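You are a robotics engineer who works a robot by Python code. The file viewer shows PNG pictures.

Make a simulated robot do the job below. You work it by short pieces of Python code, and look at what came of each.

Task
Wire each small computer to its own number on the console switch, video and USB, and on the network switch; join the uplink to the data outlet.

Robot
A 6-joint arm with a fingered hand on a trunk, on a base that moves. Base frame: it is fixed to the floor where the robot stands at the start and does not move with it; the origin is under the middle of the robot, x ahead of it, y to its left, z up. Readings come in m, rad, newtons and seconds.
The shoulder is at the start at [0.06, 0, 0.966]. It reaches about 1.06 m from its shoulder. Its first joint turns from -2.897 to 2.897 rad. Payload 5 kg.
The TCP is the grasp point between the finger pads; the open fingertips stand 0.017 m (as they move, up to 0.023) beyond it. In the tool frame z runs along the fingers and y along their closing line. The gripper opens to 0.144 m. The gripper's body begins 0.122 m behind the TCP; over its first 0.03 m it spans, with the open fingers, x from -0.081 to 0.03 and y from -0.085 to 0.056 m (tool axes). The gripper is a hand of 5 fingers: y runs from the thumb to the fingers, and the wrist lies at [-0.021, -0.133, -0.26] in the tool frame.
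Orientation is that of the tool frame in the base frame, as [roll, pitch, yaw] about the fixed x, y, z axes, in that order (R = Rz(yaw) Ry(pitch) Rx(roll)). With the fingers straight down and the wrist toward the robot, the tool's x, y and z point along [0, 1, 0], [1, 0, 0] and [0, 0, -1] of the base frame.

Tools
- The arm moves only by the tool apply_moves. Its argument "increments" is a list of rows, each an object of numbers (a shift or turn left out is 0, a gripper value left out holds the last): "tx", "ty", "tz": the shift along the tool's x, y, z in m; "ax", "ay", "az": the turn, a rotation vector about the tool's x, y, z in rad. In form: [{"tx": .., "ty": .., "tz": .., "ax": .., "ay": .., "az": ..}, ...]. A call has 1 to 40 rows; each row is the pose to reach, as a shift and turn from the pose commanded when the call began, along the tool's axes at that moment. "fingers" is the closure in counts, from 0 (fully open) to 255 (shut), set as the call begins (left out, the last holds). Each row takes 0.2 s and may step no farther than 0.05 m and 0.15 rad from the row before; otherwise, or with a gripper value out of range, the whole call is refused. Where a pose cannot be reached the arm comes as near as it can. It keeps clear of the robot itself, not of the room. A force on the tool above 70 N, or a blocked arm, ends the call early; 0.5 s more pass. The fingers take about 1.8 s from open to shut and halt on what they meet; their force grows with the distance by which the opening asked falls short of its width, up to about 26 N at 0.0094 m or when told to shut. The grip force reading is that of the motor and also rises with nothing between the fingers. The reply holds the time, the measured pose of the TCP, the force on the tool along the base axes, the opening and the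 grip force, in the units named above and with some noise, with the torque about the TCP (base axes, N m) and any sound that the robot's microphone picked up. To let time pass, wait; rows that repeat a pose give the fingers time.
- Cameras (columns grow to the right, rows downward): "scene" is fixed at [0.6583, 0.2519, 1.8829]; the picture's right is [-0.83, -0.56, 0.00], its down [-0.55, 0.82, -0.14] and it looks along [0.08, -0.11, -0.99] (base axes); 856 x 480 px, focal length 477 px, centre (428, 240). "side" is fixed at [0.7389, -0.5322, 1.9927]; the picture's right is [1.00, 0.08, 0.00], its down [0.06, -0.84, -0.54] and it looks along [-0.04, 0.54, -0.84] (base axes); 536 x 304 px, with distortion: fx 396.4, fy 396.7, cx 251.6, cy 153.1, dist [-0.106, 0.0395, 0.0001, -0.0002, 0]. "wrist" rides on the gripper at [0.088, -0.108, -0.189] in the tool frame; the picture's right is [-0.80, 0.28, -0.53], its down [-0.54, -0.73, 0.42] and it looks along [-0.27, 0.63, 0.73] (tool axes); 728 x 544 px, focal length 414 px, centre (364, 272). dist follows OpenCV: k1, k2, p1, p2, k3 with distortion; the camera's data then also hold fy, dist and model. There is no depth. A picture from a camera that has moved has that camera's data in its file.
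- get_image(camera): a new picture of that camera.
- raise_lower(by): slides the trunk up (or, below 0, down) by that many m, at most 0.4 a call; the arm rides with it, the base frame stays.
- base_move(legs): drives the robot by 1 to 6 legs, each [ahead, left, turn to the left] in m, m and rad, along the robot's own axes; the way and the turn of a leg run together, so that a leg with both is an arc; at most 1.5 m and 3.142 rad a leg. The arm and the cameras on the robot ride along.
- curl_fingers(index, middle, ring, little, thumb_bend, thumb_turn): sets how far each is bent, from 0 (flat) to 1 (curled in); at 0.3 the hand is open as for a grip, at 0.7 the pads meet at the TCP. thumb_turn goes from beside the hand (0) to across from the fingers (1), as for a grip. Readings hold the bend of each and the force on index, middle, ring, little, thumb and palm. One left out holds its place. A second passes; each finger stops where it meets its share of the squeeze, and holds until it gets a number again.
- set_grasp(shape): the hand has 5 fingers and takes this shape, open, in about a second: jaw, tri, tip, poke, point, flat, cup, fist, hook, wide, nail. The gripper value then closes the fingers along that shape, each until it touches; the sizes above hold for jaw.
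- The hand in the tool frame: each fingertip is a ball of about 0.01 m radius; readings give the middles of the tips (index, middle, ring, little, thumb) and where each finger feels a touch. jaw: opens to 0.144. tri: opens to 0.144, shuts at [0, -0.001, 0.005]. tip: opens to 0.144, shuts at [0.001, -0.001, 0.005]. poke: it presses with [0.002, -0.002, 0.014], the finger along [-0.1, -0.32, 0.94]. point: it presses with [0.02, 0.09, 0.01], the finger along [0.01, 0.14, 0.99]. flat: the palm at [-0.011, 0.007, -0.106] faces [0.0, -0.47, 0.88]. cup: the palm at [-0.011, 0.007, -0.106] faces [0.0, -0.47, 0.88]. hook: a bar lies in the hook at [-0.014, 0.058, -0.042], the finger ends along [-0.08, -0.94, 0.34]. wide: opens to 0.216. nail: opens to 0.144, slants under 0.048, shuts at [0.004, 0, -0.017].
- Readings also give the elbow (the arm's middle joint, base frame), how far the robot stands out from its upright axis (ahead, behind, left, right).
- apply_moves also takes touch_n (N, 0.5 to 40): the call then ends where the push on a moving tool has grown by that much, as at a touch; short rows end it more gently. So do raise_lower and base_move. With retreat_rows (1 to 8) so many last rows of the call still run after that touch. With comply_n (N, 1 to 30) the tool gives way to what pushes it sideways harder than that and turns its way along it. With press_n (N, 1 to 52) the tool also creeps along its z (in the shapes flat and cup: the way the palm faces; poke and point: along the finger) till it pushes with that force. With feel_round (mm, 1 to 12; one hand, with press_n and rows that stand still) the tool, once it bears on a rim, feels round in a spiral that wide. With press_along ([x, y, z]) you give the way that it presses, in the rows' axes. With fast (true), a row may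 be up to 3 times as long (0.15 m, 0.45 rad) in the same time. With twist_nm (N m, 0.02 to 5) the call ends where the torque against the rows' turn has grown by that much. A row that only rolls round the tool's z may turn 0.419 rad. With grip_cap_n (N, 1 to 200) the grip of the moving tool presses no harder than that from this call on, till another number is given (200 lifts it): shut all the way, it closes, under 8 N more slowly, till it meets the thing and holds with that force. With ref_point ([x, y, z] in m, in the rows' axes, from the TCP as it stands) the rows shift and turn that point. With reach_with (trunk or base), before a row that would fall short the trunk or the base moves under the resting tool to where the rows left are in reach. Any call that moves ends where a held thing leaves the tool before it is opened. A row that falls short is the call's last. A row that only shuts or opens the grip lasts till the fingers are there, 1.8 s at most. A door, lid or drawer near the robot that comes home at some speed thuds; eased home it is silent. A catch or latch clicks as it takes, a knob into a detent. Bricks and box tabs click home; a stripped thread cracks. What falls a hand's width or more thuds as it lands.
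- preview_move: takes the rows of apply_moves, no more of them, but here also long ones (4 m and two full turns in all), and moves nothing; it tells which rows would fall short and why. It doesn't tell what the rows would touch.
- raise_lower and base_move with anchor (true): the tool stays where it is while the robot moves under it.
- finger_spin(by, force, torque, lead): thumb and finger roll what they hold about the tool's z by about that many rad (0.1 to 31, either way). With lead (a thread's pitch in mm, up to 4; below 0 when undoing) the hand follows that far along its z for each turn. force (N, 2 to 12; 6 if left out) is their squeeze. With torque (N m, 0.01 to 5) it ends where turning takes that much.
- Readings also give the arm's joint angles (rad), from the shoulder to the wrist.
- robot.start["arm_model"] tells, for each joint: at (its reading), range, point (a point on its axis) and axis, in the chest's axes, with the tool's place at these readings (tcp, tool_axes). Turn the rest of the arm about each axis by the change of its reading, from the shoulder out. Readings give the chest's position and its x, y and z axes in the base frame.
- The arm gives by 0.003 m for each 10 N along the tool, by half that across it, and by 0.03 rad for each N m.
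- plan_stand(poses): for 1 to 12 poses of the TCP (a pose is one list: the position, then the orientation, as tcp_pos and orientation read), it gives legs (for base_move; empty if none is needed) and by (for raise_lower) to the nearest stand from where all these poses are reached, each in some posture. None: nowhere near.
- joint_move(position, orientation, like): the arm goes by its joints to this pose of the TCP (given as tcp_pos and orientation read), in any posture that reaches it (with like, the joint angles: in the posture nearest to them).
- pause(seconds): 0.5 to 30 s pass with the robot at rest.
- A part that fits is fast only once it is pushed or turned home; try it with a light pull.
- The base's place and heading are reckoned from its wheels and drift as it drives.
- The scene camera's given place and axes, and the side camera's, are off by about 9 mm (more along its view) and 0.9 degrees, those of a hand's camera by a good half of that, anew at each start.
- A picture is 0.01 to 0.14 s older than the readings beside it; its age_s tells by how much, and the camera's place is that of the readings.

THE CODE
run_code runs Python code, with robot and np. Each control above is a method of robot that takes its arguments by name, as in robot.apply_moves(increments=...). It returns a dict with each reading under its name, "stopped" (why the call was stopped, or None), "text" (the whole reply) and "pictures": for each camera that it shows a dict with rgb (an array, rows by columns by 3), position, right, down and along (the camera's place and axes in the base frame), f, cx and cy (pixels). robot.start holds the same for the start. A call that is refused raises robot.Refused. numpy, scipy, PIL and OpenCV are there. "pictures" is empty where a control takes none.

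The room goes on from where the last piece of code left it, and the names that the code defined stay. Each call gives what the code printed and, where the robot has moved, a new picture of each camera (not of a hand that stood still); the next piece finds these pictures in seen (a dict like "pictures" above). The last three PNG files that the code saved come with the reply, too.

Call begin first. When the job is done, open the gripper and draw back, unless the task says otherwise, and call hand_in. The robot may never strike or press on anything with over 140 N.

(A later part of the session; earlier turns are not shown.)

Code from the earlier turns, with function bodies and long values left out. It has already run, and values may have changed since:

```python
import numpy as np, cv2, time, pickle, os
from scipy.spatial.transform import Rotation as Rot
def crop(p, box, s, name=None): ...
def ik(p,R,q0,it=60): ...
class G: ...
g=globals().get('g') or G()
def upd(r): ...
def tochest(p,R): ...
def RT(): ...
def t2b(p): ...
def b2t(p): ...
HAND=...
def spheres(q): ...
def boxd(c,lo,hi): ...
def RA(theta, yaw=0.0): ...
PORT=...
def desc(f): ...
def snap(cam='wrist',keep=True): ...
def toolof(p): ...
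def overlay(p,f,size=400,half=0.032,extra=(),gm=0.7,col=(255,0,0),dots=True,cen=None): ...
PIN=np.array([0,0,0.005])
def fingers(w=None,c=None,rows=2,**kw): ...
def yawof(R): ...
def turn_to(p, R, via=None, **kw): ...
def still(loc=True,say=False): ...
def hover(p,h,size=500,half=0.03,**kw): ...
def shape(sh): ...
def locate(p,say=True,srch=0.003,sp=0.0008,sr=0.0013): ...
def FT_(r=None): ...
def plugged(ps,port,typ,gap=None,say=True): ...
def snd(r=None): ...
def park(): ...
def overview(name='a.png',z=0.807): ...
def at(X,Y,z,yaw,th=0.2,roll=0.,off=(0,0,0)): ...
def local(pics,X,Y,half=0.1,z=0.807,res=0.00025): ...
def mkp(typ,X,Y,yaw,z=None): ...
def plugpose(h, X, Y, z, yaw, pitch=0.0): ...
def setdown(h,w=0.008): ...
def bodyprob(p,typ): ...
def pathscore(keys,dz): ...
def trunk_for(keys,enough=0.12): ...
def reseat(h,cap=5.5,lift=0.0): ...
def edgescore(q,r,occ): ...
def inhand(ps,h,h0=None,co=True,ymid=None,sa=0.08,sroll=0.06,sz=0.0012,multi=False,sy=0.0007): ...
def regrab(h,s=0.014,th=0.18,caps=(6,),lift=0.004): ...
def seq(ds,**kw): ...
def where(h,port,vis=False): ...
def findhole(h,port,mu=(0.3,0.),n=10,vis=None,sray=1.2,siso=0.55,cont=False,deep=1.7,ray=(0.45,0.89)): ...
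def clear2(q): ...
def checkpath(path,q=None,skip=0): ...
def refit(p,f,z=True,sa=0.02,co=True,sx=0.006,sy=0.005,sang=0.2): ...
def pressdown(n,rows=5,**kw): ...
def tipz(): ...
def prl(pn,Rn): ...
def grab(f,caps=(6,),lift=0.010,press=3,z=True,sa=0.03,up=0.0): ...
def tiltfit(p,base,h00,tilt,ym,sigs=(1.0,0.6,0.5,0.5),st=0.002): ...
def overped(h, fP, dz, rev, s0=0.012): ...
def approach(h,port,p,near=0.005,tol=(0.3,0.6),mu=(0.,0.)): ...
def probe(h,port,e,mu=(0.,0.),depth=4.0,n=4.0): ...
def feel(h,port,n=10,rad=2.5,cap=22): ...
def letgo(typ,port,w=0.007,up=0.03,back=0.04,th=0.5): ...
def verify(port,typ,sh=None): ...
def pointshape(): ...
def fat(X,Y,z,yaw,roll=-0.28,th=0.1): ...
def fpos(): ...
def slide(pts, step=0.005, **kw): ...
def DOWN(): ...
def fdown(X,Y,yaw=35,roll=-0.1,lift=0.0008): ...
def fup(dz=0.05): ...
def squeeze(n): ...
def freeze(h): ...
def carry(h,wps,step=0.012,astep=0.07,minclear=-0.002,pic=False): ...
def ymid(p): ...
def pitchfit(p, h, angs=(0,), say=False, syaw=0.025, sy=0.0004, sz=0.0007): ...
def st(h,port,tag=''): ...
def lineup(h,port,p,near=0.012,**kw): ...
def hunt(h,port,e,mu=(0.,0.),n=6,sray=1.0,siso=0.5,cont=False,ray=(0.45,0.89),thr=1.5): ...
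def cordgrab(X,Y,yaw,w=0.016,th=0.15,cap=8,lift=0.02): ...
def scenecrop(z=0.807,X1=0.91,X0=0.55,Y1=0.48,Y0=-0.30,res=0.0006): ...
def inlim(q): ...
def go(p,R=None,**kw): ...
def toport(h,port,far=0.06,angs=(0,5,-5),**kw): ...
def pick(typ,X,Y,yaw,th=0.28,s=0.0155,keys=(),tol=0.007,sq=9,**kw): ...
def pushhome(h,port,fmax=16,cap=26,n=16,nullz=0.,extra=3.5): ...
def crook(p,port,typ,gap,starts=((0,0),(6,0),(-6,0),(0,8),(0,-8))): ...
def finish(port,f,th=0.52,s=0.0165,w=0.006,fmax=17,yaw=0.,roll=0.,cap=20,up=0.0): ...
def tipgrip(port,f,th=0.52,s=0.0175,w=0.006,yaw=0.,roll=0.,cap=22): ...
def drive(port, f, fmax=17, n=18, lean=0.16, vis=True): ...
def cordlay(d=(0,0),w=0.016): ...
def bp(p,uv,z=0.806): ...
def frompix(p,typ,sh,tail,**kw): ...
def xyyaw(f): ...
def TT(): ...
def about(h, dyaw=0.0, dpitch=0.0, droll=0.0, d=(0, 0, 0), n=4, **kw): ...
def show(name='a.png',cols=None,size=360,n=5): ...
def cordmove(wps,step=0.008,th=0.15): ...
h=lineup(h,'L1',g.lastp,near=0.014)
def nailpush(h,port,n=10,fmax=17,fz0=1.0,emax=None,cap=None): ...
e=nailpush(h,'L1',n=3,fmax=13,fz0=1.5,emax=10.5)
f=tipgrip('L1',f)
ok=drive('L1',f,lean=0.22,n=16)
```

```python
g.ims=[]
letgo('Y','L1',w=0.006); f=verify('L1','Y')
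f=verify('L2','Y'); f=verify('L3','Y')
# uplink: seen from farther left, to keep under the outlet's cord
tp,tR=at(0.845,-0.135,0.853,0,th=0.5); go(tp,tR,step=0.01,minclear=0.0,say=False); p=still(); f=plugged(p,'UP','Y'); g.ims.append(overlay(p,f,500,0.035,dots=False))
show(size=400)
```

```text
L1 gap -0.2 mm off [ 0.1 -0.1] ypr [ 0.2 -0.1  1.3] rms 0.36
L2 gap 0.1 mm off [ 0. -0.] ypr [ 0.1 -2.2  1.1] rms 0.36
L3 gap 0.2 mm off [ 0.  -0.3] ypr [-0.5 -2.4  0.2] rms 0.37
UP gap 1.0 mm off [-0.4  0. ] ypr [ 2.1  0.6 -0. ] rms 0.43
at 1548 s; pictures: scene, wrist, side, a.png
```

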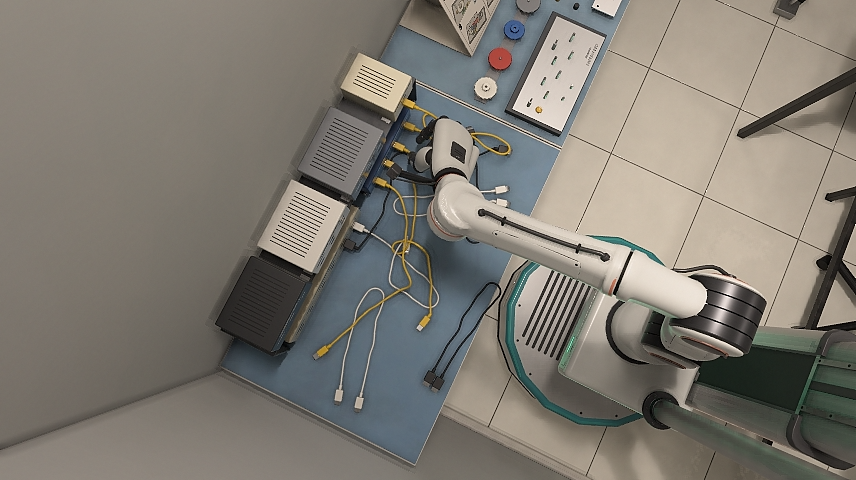

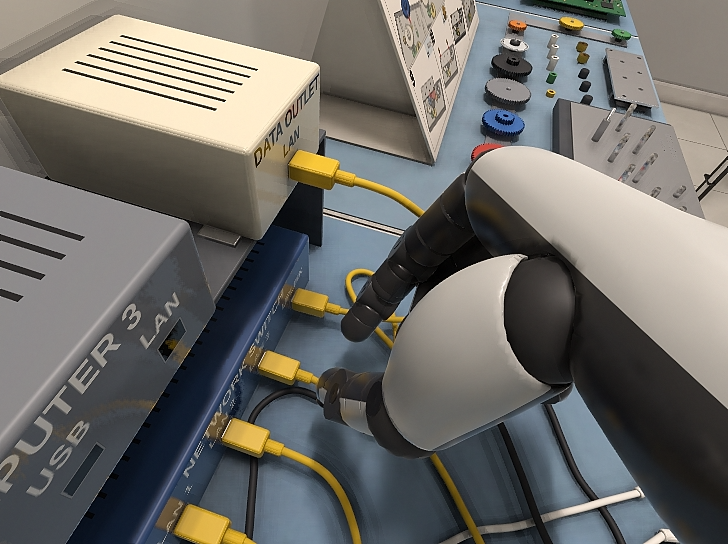

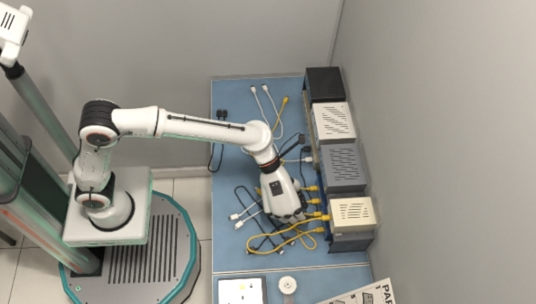

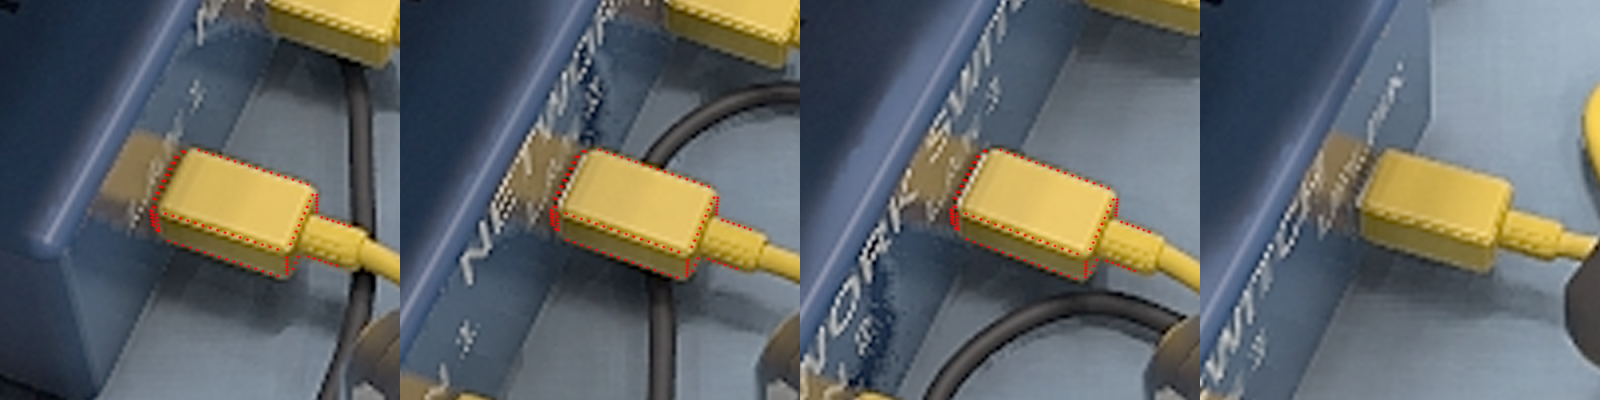

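```python
def plugclear(tp,tR,ports,ext=0.036):
    q,e=ik(*tochest(tp,tR),g.q.copy()); S=spheres(q); out={}
    for port in ports:
        y,z=PORT[port]; hw=0.010 if 'V' in port else 0.008
        out[port]=min((round(min(boxd(b2t(c),(0.8763,y-hw,z-0.005),(0.9,y+hw,z+0.005)),boxd(b2t(c),(0.9-ext,y-0.0035,z-0.0035),(0.9,y+0.0035,z+0.0035)))-r,4),n) for c,r,n in S)
    return round(e,4),round(inlim(q),2),clear2(q)[1],out
for th in (0.52,0.65,0.8):
    R=RA(th,0); tp=t2b((0.8815,-0.182,0.8194))-R@np.array([0,-0.0005,0.005])
    print(th,plugclear(tp,R,['OUT','L3']))
    print('   above',plugclear(tp+RT()@[-0.012,0,0.035],R,['OUT','L3']))
print(HAND)
```

```text
0.52 (0.0, 0.82, (np.float64(0.0218), 'hand(0.007, 0.046, -0.046)', 'dev'), {'OUT': (np.float64(0.0306), 'hand(0.018, 0.047, -0.118)'), 'L3': (np.float64(0.0108), 'hand(0.002, -0.034, -0.024)')})
   above (0.0, 0.76, (np.float64(0.0338), 'hand(0.007, 0.046, -0.046)', 'dev'), {'OUT': (np.float64(0.0306), 'hand(0.007, 0.046, -0.046)'), 'L3': (np.float64(0.0314), 'hand(0, -0.018, 0.004)')})
0.65 (0.0, 0.77, (np.float64(0.0215), 'hand(-0.068, 0.016, -0.067)', 'table'), {'OUT': (np.float64(0.0408), 'hand(0.018, 0.047, -0.118)'), 'L3': (np.float64(0.0105), 'hand(0.002, -0.034, -0.024)')})
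   above (0.0, 0.71, (np.float64(0.0399), 'hand(0.007, 0.046, -0.046)', 'dev'), {'OUT': (np.float64(0.0344), 'hand(0.007, 0.046, -0.046)'), 'L3': (np.float64(0.0313), 'hand(0, -0.018, 0.004)')})
0.8 (0.0, 0.37, (np.float64(0.0067), 'hand(-0.068, 0.016, -0.067)', 'table'), {'OUT': (np.float64(0.0535), 'hand(0.012, -0.045, -0.11)'), 'L3': (np.float64(0.0096), 'hand(0.002, -0.034, -0.024)')})
   above (0.0, 0.49, (np.float64(0.0417), 'hand(-0.068, 0.016, -0.067)', 'table'), {'OUT': (np.float64(0.0397), 'hand(0.007, 0.046, -0.046)'), 'L3': (np.float64(0.0313), 'hand(0, -0.018, 0.004)')})
[((0, 0.018, 0.004), 0.01), ((0, -0.018, 0.004), 0.01), ((0.003, 0.031, -0.016), 0.013), ((0.002, -0.034, -0.024), 0.014), ((0.007, 0.046, -0.046), 0.015), ((0.008, -0.05, -0.075), 0.018), ((0.012, -0.045, -0.11), 0.024), ((0.018, 0.047, -0.118), 0.015), ((-0.019, 0.046, -0.045), 0.014), ((-0.019, 0.0, -0.042), 0.012), ((-0.045, 0.032, -0.052), 0.014), ((-0.042, -0.008, -0.055), 0.012), ((-0.068, 0.016, -0.067), 0.013), ((-0.062, -0.012, -0.07), 0.011), ((-0.07, 0.027, -0.124), 0.014), ((-0.022, 0.01, -0.135), 0.04), ((-0.02, -0.05, -0.16), 0.04), ((0.088, -0.115, -0.197), 0.028), ((0.04, -0.11, -0.21), 0.015)]
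at 1548 s; pictures: none, as the robot has not moved
```

```python
g.ims=[]
f=tipgrip('UP',f,th=0.6)
ok=drive('UP',f,lean=0.22,n=10); print(ok)
letgo('Y','UP',w=0.006)
tp,tR=at(0.845,-0.135,0.853,0,th=0.5); go(tp,tR,step=0.01,minclear=0.0,say=False); p=still(); f=plugged(p,'UP','Y'); g.ims.append(overlay(p,f,500,0.035,dots=False))
f=plugged(p,'OUT','Y'); g.ims.append(overlay(p,f,500,0.035,dots=False)); f=plugged(p,'L3','Y'); g.ims.append(overlay(p,f,500,0.035,dots=False))
show(size=360)
```

```text
pinch err [ 1.  -0.   0.6] F [-0.1  0.3  0.3] [0.0, 0.0, 0.0, 0.0, 0.0, 0.0]
UP gap 0.8 mm off [-0.4  0. ] ypr [ 2.2 -0.6  1.5] rms 0.33
  shut t 1558.8 ballz [19.  20.2] touch-tip [[0.3, -7.3, -0.3], [-0.3, 7.8, 0.1]] ff 20.6 21.2 F [-0.3  0.4 -0.1] w 0.0072
  push [0. 0. 0.] [-2.2  0.1  1.5] Tz -0.05 21.4 gap 0.9 ypr [ 4. -1.  2.] 
  push [0.3 0.2 0.1] [-4.8 -0.4  0.8] Tz -0.06 21.7 gap 1.0 ypr [3. 1. 2.] 
  push [ 0.9 -0.1  0.3] [-8.9  0.5  0.8] Tz -0.07 21.4 gap 0.7 ypr [ 4. -0.  3.] 
  push [1.3 0.  0.6] [-11.   -0.7   1.1] Tz -0.10 21.5 gap 0.6 ypr [ 5. -0.  3.] 
  push [1.6 0.5 0.8] [-14.   -2.2   0.7] Tz -0.11 22.6 gap 0.6 ypr [4. 0. 2.] 
  push [2.4 1.  1. ] [-15.7  -3.    0.7] Tz -0.11 22.3 gap 0.4 ypr [4. 1. 3.] 
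  push [3.  1.3 1.5] [-16.   -2.8  -0.6] Tz -0.13 23.1 gap 0.3 ypr [3. 1. 3.] 
  push [3.2 1.5 1.4] [-16.4  -3.5  -0.1] Tz -0.16 23.6 gap 0.3 ypr [3. 1. 2.] 
  push [3.6 1.4 1.5] [-17.1  -2.1   0.2] Tz -0.11 23.1 gap 0.3 ypr [3. 1. 2.] 
False
UP gap 0.3 mm off [-0.1  0.1] ypr [ 0.2  1.9 -0.2] rms 0.39
OUT gap 0.3 mm off [-0.2  0.4] ypr [-1.6 -0.1 -1.4] rms 0.42
L3 gap 0.5 mm off [ 0.1 -0.2] ypr [-0.2 -3.5  0. ] rms 0.34
at 1574 s; pictures: scene, wrist, side, a.png
```

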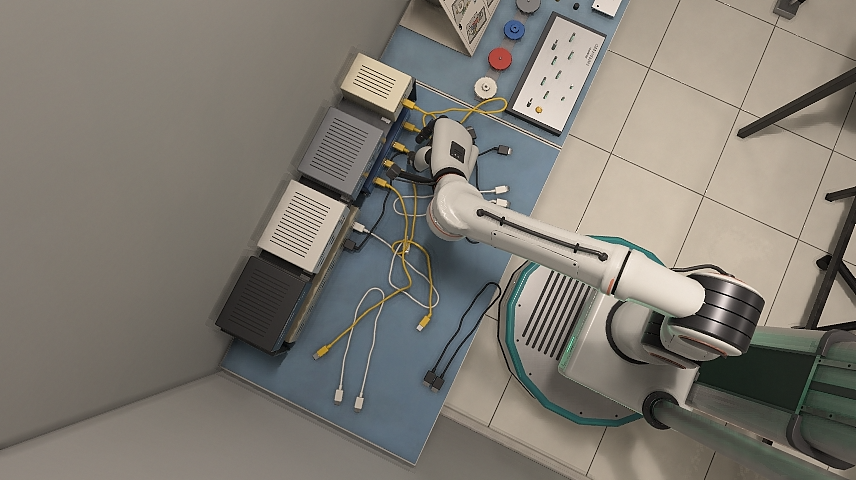

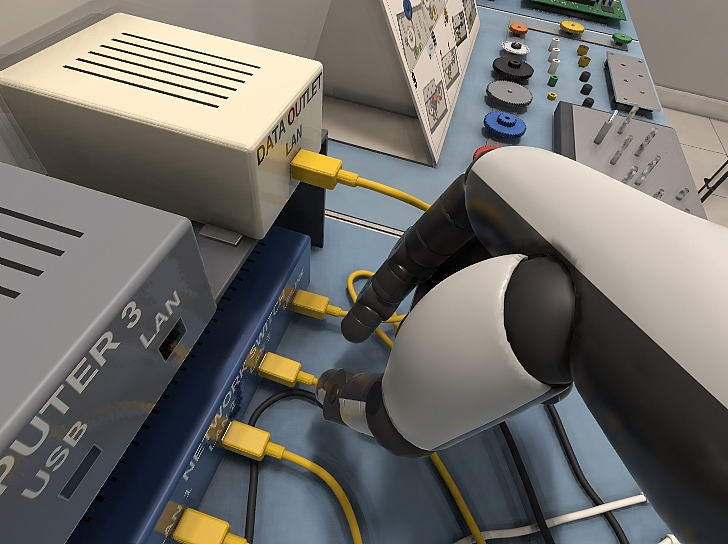

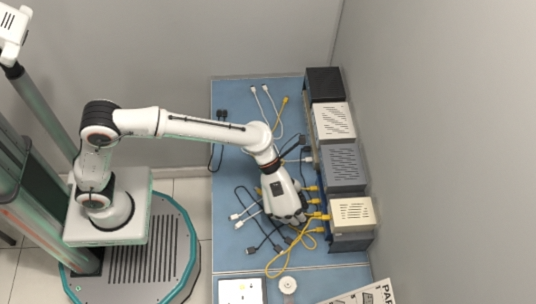

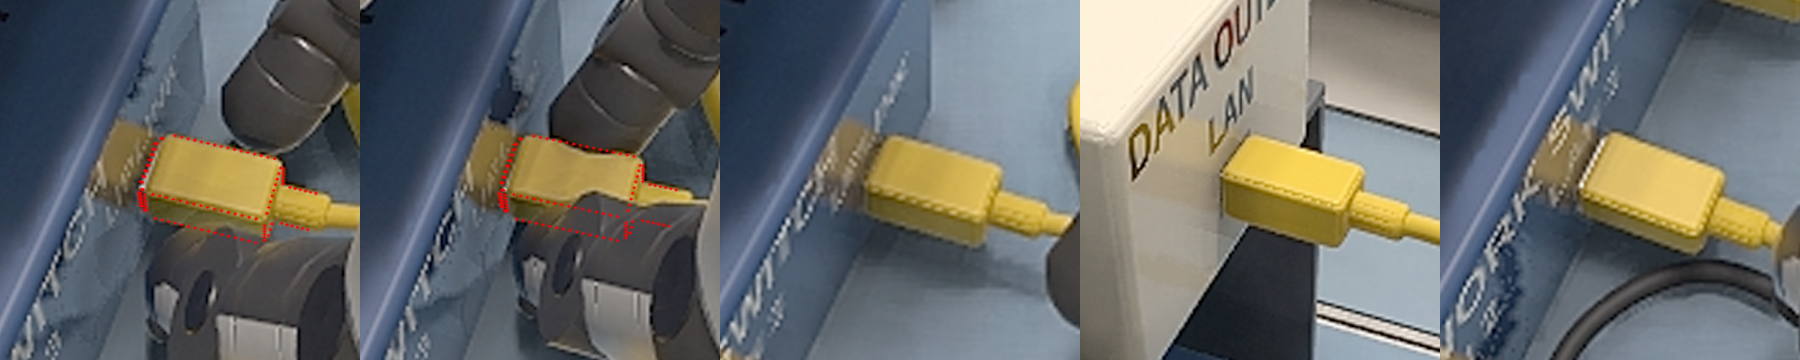

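```python
go(*at(0.80,-0.09,0.90,0,th=0.5),step=0.012,minclear=0.0,say=False)
park(); overview()
```

```text
at 1584 s; pictures: scene, wrist, side, a.png
```

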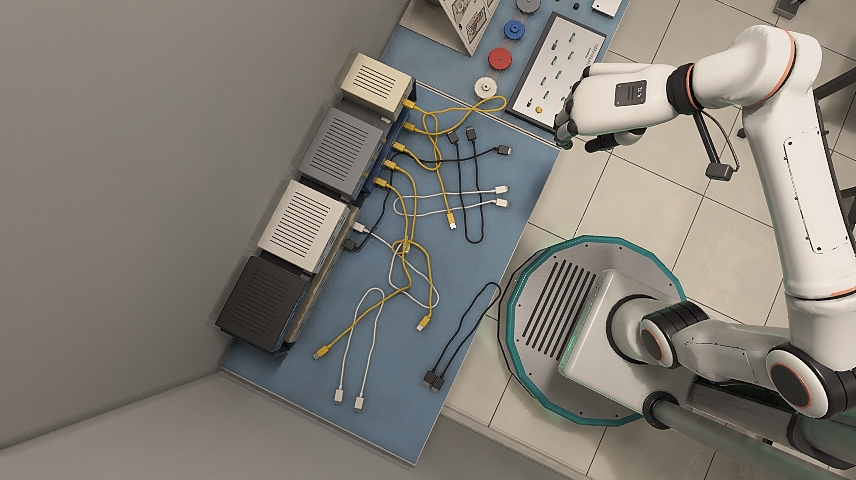

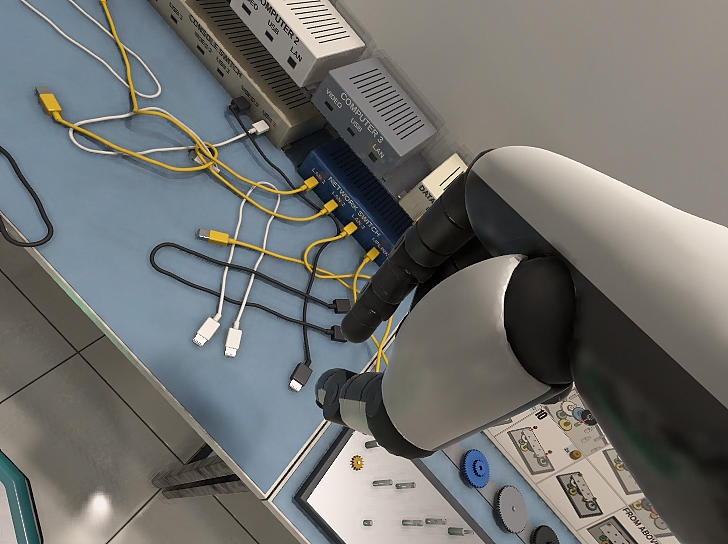

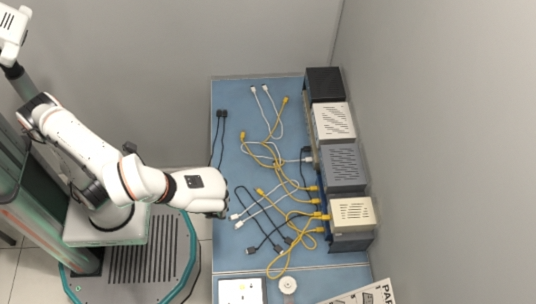

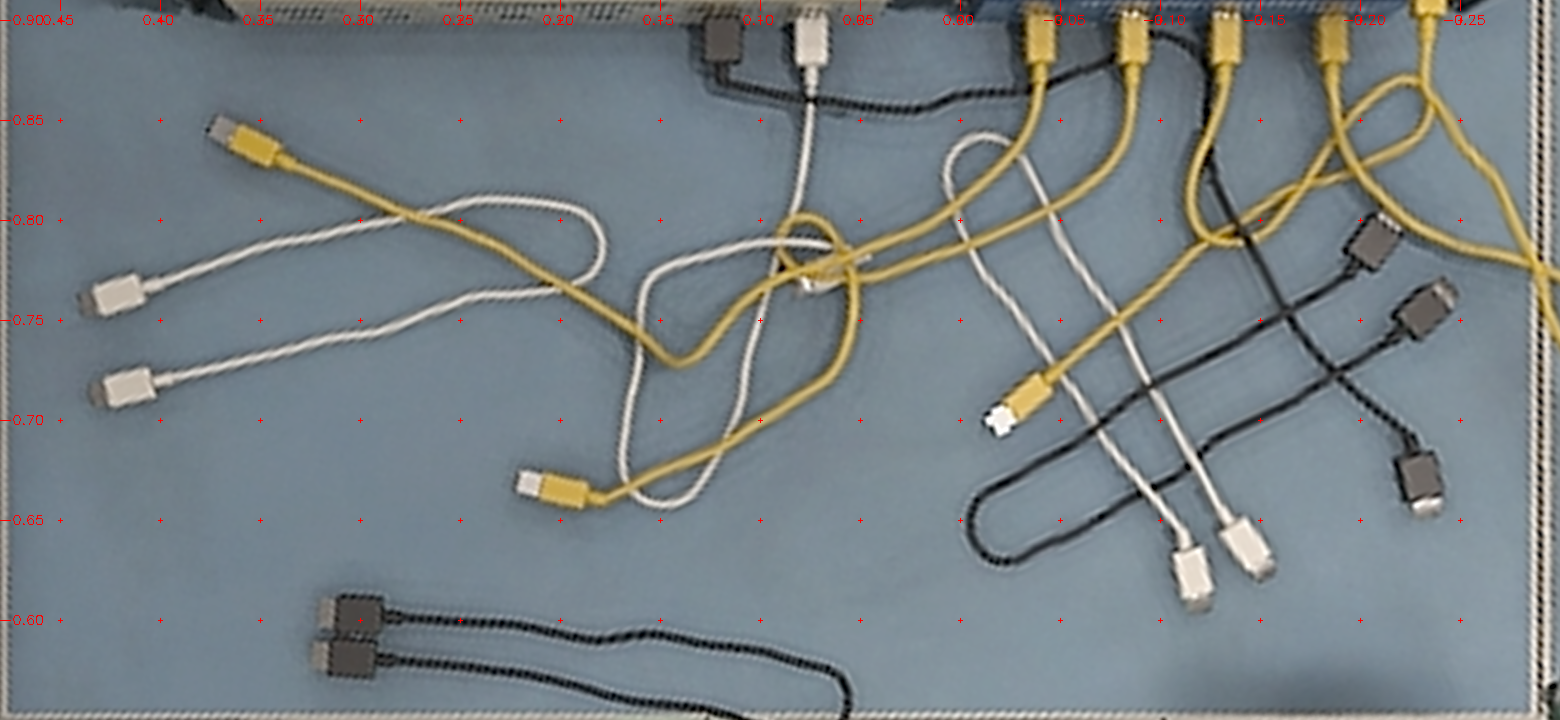

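```python
g.ims=[]
shape('nail'); fingers(0.014,grip_cap_n=200)
print(trunk_for([at(0.80,0.31,0.86,58,0.15),at(0.82,0.32,0.81,58,0.15),at(0.655,0.35,0.81,118,0.15)]))
turn_to(*at(0.805,0.31,0.86,58,0.15),say=False,minclear=0.005); p=still()
def cordpoint(f,d=0.045):
    c=b2t(f['pos']-f['R'][:,0]*d); return c[0],c[1],np.degrees(yawof(f['R']))
f=refit(p,mkp('Y',0.842,0.363,62),sx=0.008,sy=0.008,sang=0.3); print(desc(f),cordpoint(f)); g.ims.append(overlay(p,f,500,0.05))
g.ims.append(local([p],0.82,0.34,half=0.06,z=0.8035)); show(size=500)
```

```text
0.13880175966744313
Y pos [0.843  0.3634 0.8058] yaw/pitch/roll [63.1 -0.5  0.3] n 1 rms 0.29 sd [0.15 0.11 0.27] (np.float64(0.8226790041128486), np.float64(0.3232990485250489), np.float64(63.110888407632956))
at 1593 s; pictures: scene, wrist, side, a.png
```

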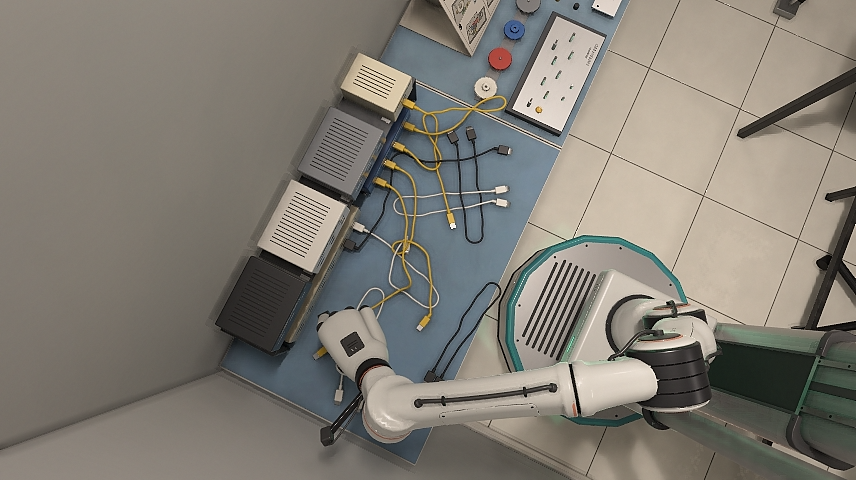

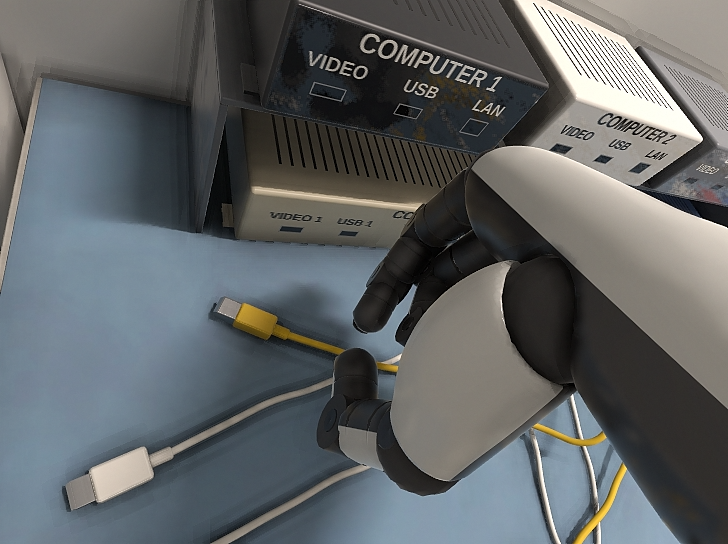

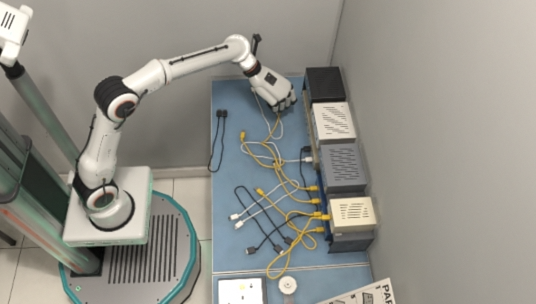

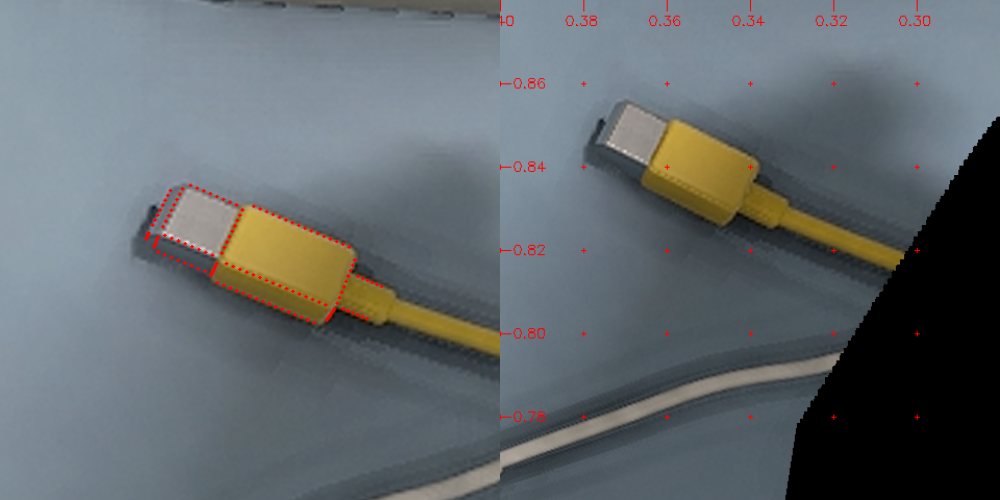

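```python
g.ims=[]
cordgrab(*cordpoint(f),w=0.013,lift=0.015)
cordmove([(0.81,0.318,0.85,70),(0.74,0.33,0.86,95),(0.655,0.352,0.85,118)])
show(n=6,size=300)
```

```text
down t 1600.2 ballz [ 8.7 11. ] touch-tip [None, [-5.1, 8.7, 12.0]] ff 0.0 3.1 F [-0.7  0.1  2.4] w 0.0136
shut t 1601.9 ballz [ 8.1 10.6] touch-tip [[-1.1, -0.1, 8.5], None] ff 2.6 0.2 F [ 0.4 -0.2  3. ] w 0.0002
up t 1603.4 ballz [22.7 24.6] touch-tip [None, None] ff 0.0 0.1 F [1.2 0.3 0.1] w 0.0002
(0.81, 0.318, 0.85, 70) [ 1.1 -0.4  0.8] 0.1 0.0002
(0.74, 0.33, 0.86, 95) [ 0.1 -0.2  0.3] 0.0 0.0002
(0.655, 0.352, 0.85, 118) [-0.3 -0.3 -0.7] 0.3 0.0002
at 1610 s; pictures: scene, wrist, side, a.png
```

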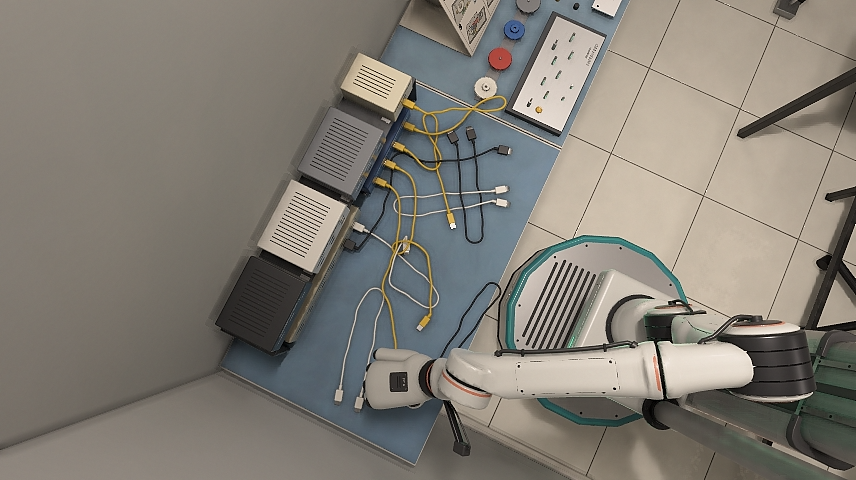

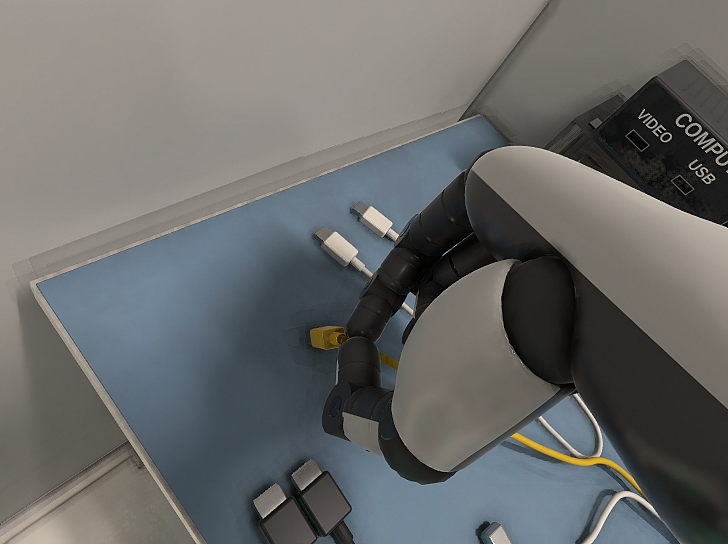

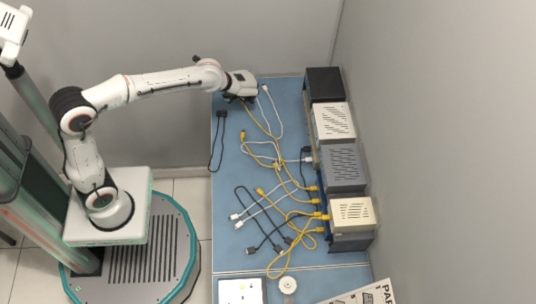

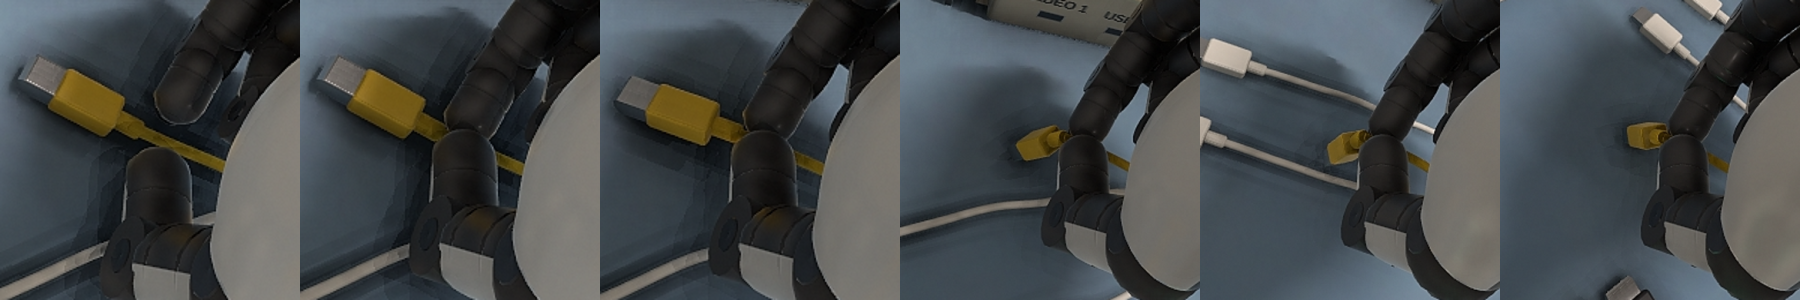

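```python
g.ims=[]
cordmove([(0.648,0.366,0.868,118),(0.638,0.385,0.866,118)],step=0.004)
upd(robot.pause(seconds=1.0)); g.ims.append(crop(snap(keep=False),(200,220,460,480),1.5))
u=np.array([np.cos(np.radians(118)),np.sin(np.radians(118))]); c0=np.array([0.638,0.385])
cordmove([(*(c0-u*0.012),0.851,118),(*(c0-u*0.028),0.842,118),(*(c0-u*0.044),0.828,118)],step=0.003)
show(n=6,size=300)
```

```text
(0.648, 0.366, 0.868, 118) [ 1.2 -1.3 -0.3] 0.0 0.0002
(0.638, 0.385, 0.866, 118) [ 5.2 -9.8 -1.3] 0.1 0.0002
(np.float64(0.6436336587534307), np.float64(0.37440462888569287), 0.851, 118) [ 0.4 -2.   1.2] 1.8 0.0002
(np.float64(0.651145203758005), np.float64(0.36027746739995004), 0.842, 118) [-0.  -2.2  4.1] 0.2 0.0002
(np.float64(0.6586567487625792), np.float64(0.34615030591420726), 0.828, 118) [-0.4  0.4 -0.4] 0.0 0.0002
at 1620 s; pictures: scene, wrist, side, a.png
```

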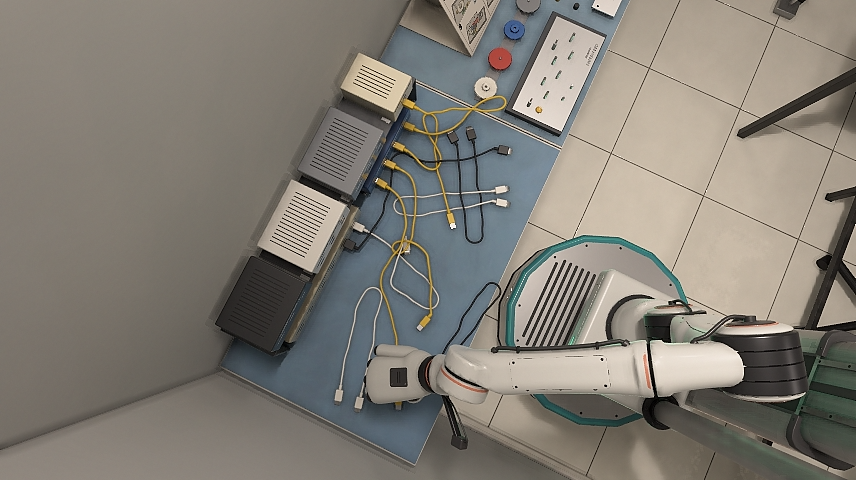

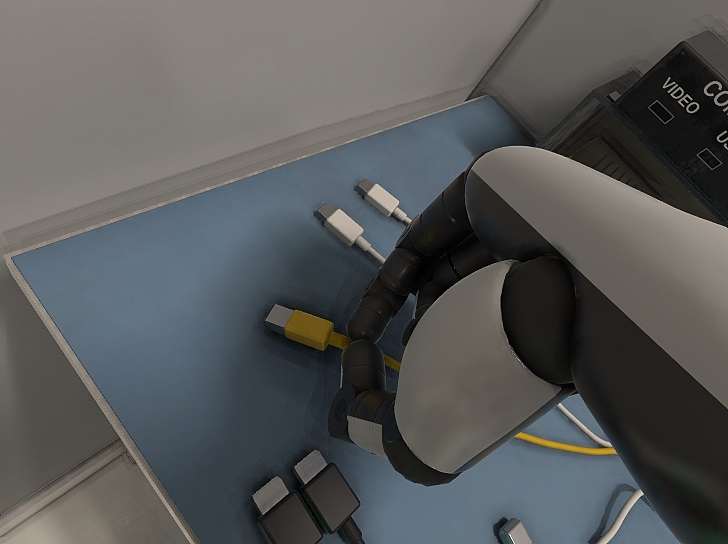

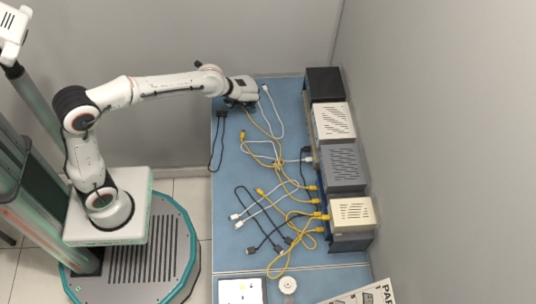

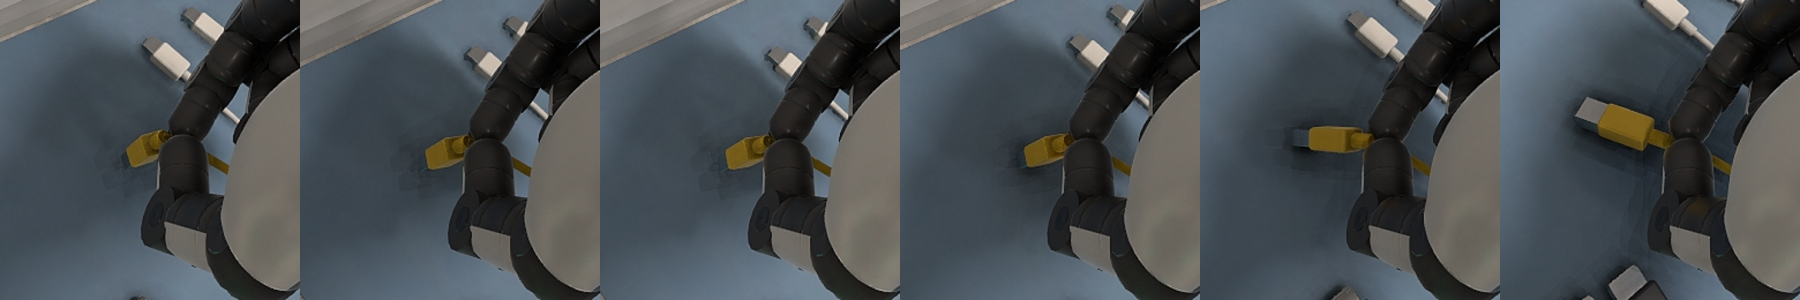

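```python
g.ims=[]
p=cordlay((0.001,-0.002))
c=b2t(g.p+g.R@PIN)
fP=refit(p,mkp('Y',c[0]-0.043*0.47,c[1]+0.043*0.88,118),sx=0.008,sy=0.008,sang=0.3); print(desc(fP)); g.ims.append(overlay(p,fP,500,0.05))
turn_to(*at(0.76,0.05,0.90,0,0.5),say=False,minclear=0.005)
tp,tR=at(0.84,-0.026,0.865,0,th=0.5); go(tp,tR,step=0.012,minclear=0.0,say=False); p=still(); f=plugged(p,'L1','Y'); g.ims.append(overlay(p,f,500,0.035,dots=False))
show(size=400)
```

```text
laid t 1622.4 ballz [ 9.7 11.5] touch-tip [None, [-5.2, 8.1, 11.7]] ff 0.1 1.5 F [-0.2  0.8  1.7] w 0.0002
Y pos [0.633  0.3769 0.8058] yaw/pitch/roll [125.   -0.4  -0.4] n 1 rms 0.15 sd [0.14 0.09 0.28]
L1 gap 2.5 mm off [ 0.2 -0.6] ypr [-4.3 -3.   2.9] rms 0.38
at 1635 s; pictures: scene, wrist, side, a.png
```

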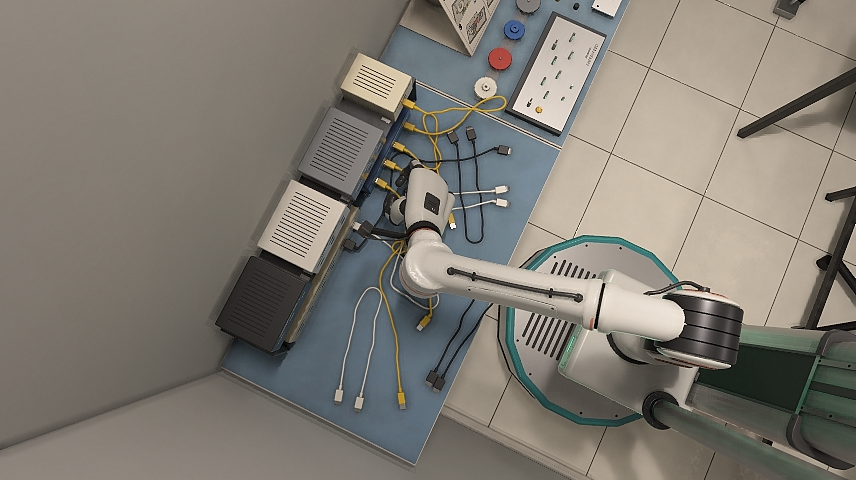

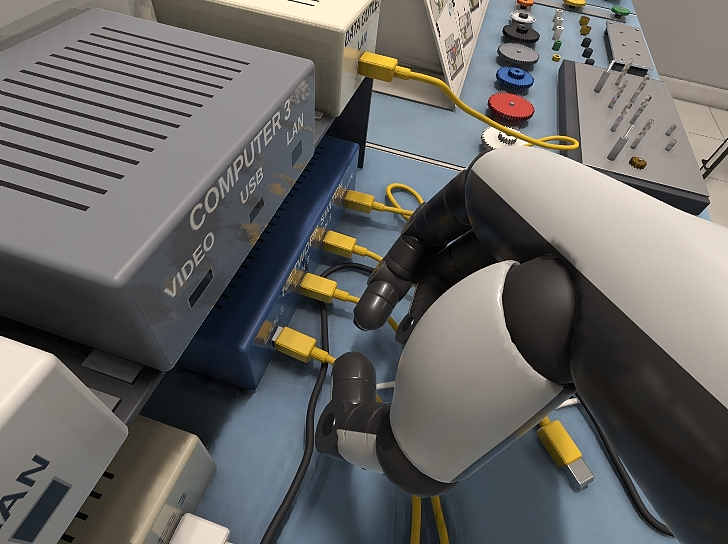

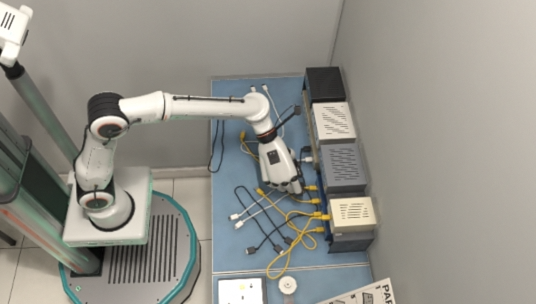

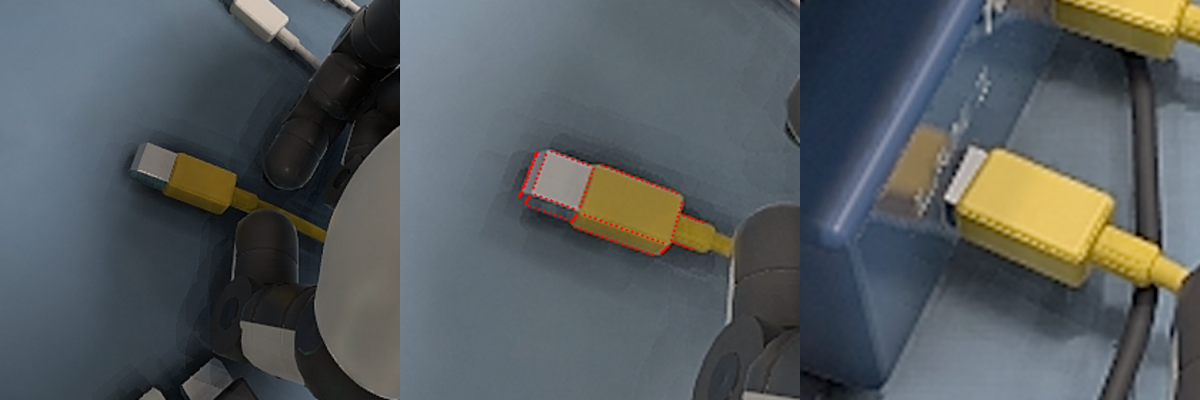

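```python
g.ims=[]
f=tipgrip('L1',f)
ok=drive('L1',f,lean=0.22,n=14); print(ok)
letgo('Y','L1',w=0.006); f=verify('L1','Y'); plugged(g.pics[-1],'L2','Y')
show(size=360)
```

```text
pinch err [ 0.6  0.7 -0.4] F [0.3 0.3 0. ] [0.0, 0.1, 0.1, 0.1, 0.0, 0.0]
L1 gap 2.5 mm off [ 0.4 -0.4] ypr [-4.3 -3.9  2.1] rms 0.27
  shut t 1652.6 ballz [16.4 17.5] touch-tip [[1.4, -7.2, 1.1], [0.0, 7.7, -1.0]] ff 19.8 19.5 F [ 1.  -0.3  0.1] w 0.0105
  push [0. 0. 0.] [-3.2 -0.4 -0.1] Tz -0.04 20.2 gap 2.7 ypr [-1.  0.  2.] 
  push [ 0.4 -0.7  0.2] [-6.5 -0.7  0. ] Tz -0.04 20.6 gap 2.7 ypr [1. 0. 2.] 
  push [ 0.5 -0.   0.4] [-8.2 -1.7  0.1] Tz -0.07 21.0 gap 2.7 ypr [0. 1. 2.] 
  push [ 2.6 -0.2 -0.1] [-8.7 -1.  -0.1] Tz -0.02 20.6 gap 1.5 ypr [ 0. -2.  1.] 
  push [ 3.4 -0.2 -0.3] [-10.7  -1.2   0.4] Tz -0.06 20.9 gap -0.1 ypr [ 0. -0.  1.] 
  push [ 3.7 -0.2 -0.6] [-13.5  -1.6   0.2] Tz 0.01 21.1 gap -0.2 ypr [-0.  0.  1.] 
  push [ 3.8  0.4 -0.6] [-15.3  -3.6  -0. ] Tz -0.04 21.7 gap -0.3 ypr [-0. -0.  2.] 
  push [ 5.2  0.5 -0.4] [-17.3  -3.4  -0.3] Tz -0.13 21.6 gap -0.5 ypr [-0.  0.  2.] 
  push [ 5.4  0.4 -0.4] [-16.5  -2.9  -0.1] Tz -0.15 21.7 gap -0.5 ypr [0. 0. 2.] 
  push [ 5.5  0.4 -0.4] [-17.   -2.8   0.1] Tz -0.17 21.8 gap -0.6 ypr [0. 0. 2.] 
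  push [ 6.1  0.2 -0.1] [-17.3  -1.4  -0.2] Tz -0.15 21.6 gap -0.5 ypr [1. 1. 2.] 
  push [ 6.4  0.3 -0.1] [-16.5  -1.9  -0.2] Tz -0.19 21.9 gap -0.7 ypr [1. 0. 2.] 
  push [ 6.5  0.4 -0.2] [-17.6  -2.6   0. ] Tz -0.12 22.3 gap -0.6 ypr [0. 1. 2.] 
  push [ 6.2  0.9 -0.4] [-16.8  -4.   -0.2] Tz -0.18 23.0 gap -0.5 ypr [0. 0. 2.] 
False
L1 gap -0.2 mm off [ 0.2 -0.1] ypr [ 0.4 -0.2  1.2] rms 0.36
L2 gap 0.3 mm off [0.1 0.1] ypr [ 0.1 -1.8  0.8] rms 0.40
at 1673 s; pictures: scene, wrist, side, a.png
```

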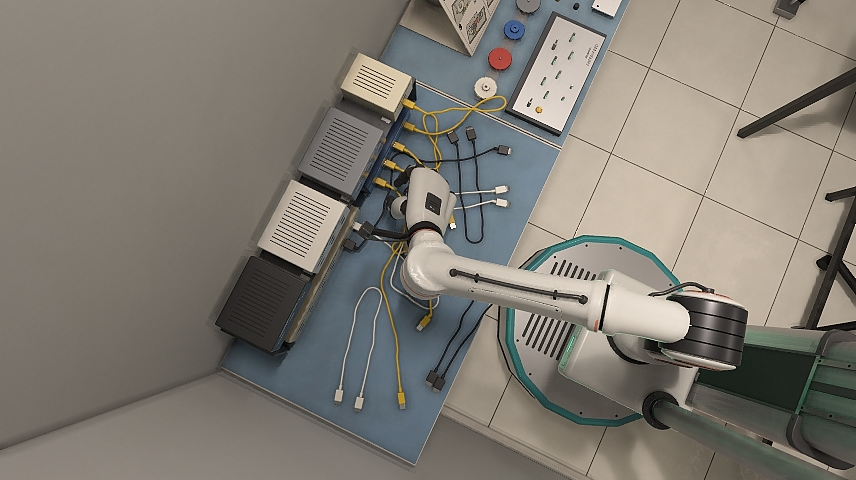

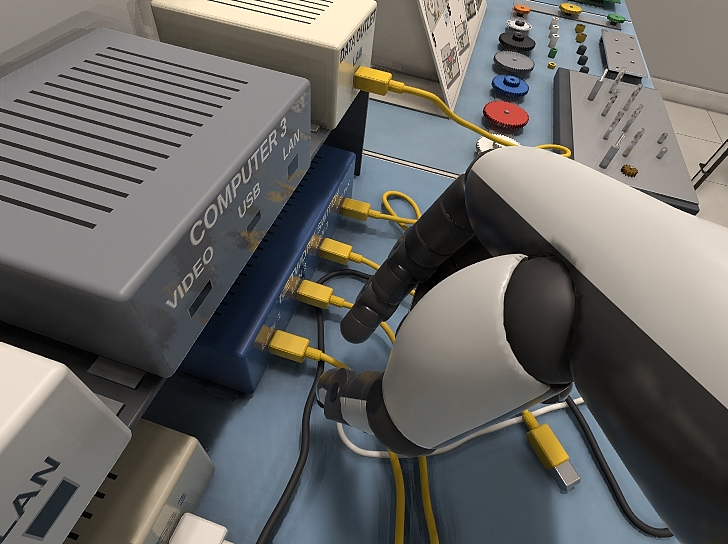

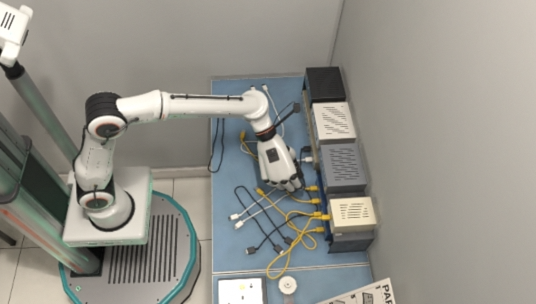

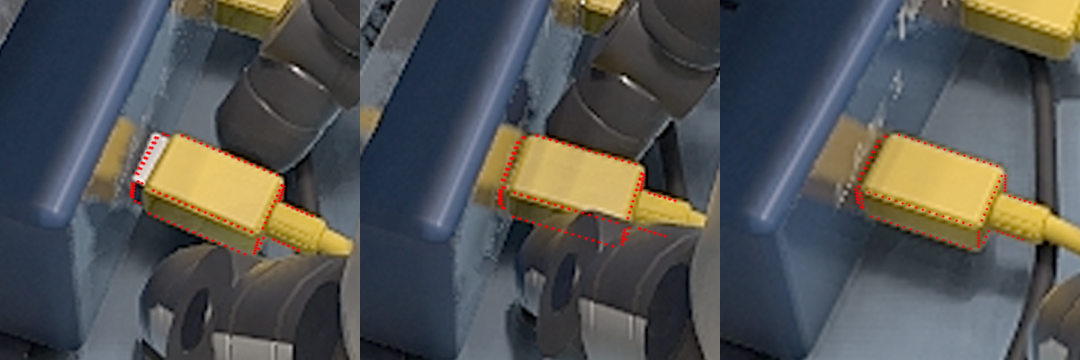

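```python
def drive(port,f,fmax=16.5,n=18,lean=0.22,vis=True,say=True):
    typ=f['typ']; g.snap=False; sweep=[0,-1.5,0,1.5,2.5,1.0,-1.5,-2.5,0]; j=0; gap=f['gap']; e0=None; home=False
    for k in range(n):
        F=FT_(); stuck=F[0]<-14 and not g.snap and not home
        if stuck: j+=1
        ty=lean*F[0]+sweep[j%len(sweep)]*stuck; d=np.clip([(F[1]-ty)*0.45,F[2]*0.35],-0.9,0.9)
        seq([(0.3 if F[0]<-16 and not g.snap else 1.4,*d)]*4); s_=snd(); g.snap|=any('snap' in x for x in s_); F=FT_(); T=RT().T@np.array(g.r['torque'])
        p=snap(keep=False); locate(p,say=False); g.lastp=p; a,A=toolof(p); e=b2t(a+A@PIN)*1000; e0=e if e0 is None else e0; txt=''
        if vis:
            adv=0.0005 if k==0 else max(0,(e-ep)[0]/1000-max(0,Fp[0]-F[0])*0.0002); f=plugged(p,port,typ,gap=max(f['gap']-adv,0),say=False); home=f['gap']<0.00025
            txt='gap %.1f ypr %s'%(f['gap']*1000,Rot.from_matrix(RT().T@f['R']).as_euler('ZYX',degrees=True).round(0))
        ep,Fp=e,F
        if say or s_: print('  push',(e-e0).round(1),F.round(1),'Tz %.2f'%T[2],g.r['finger forces'][0],txt,s_ or '')
        if (F[0]<-fmax and (g.snap or gap<0.0012 or home)) or (home and F[0]<-14.5) or F[0]<-22 or (e-e0)[0]>gap*1000+5 or np.abs(F[1:]).max()>6.5: break
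    g.ims.append(overlay(g.lastp,f,400,0.035)); g.f=f; return g.snap
g.ims=[]
go(*at(0.80,0.0,0.91,0,th=0.4),step=0.012,minclear=0.0,say=False)
pointshape()
print(trunk_for([fat(0.738,0.4165,0.86,112,-0.1),fat(0.738,0.4165,0.81,112,-0.1)]))
turn_to(*fat(0.738,0.4165,0.86,112,-0.1),say=False,minclear=0.005)
p=still(); g.ims.append(local([p],0.70,0.40,half=0.09,z=0.805)); show(size=600)
```

```text
0.24621668192458276
at 1682 s; pictures: scene, wrist, side, a.png
```

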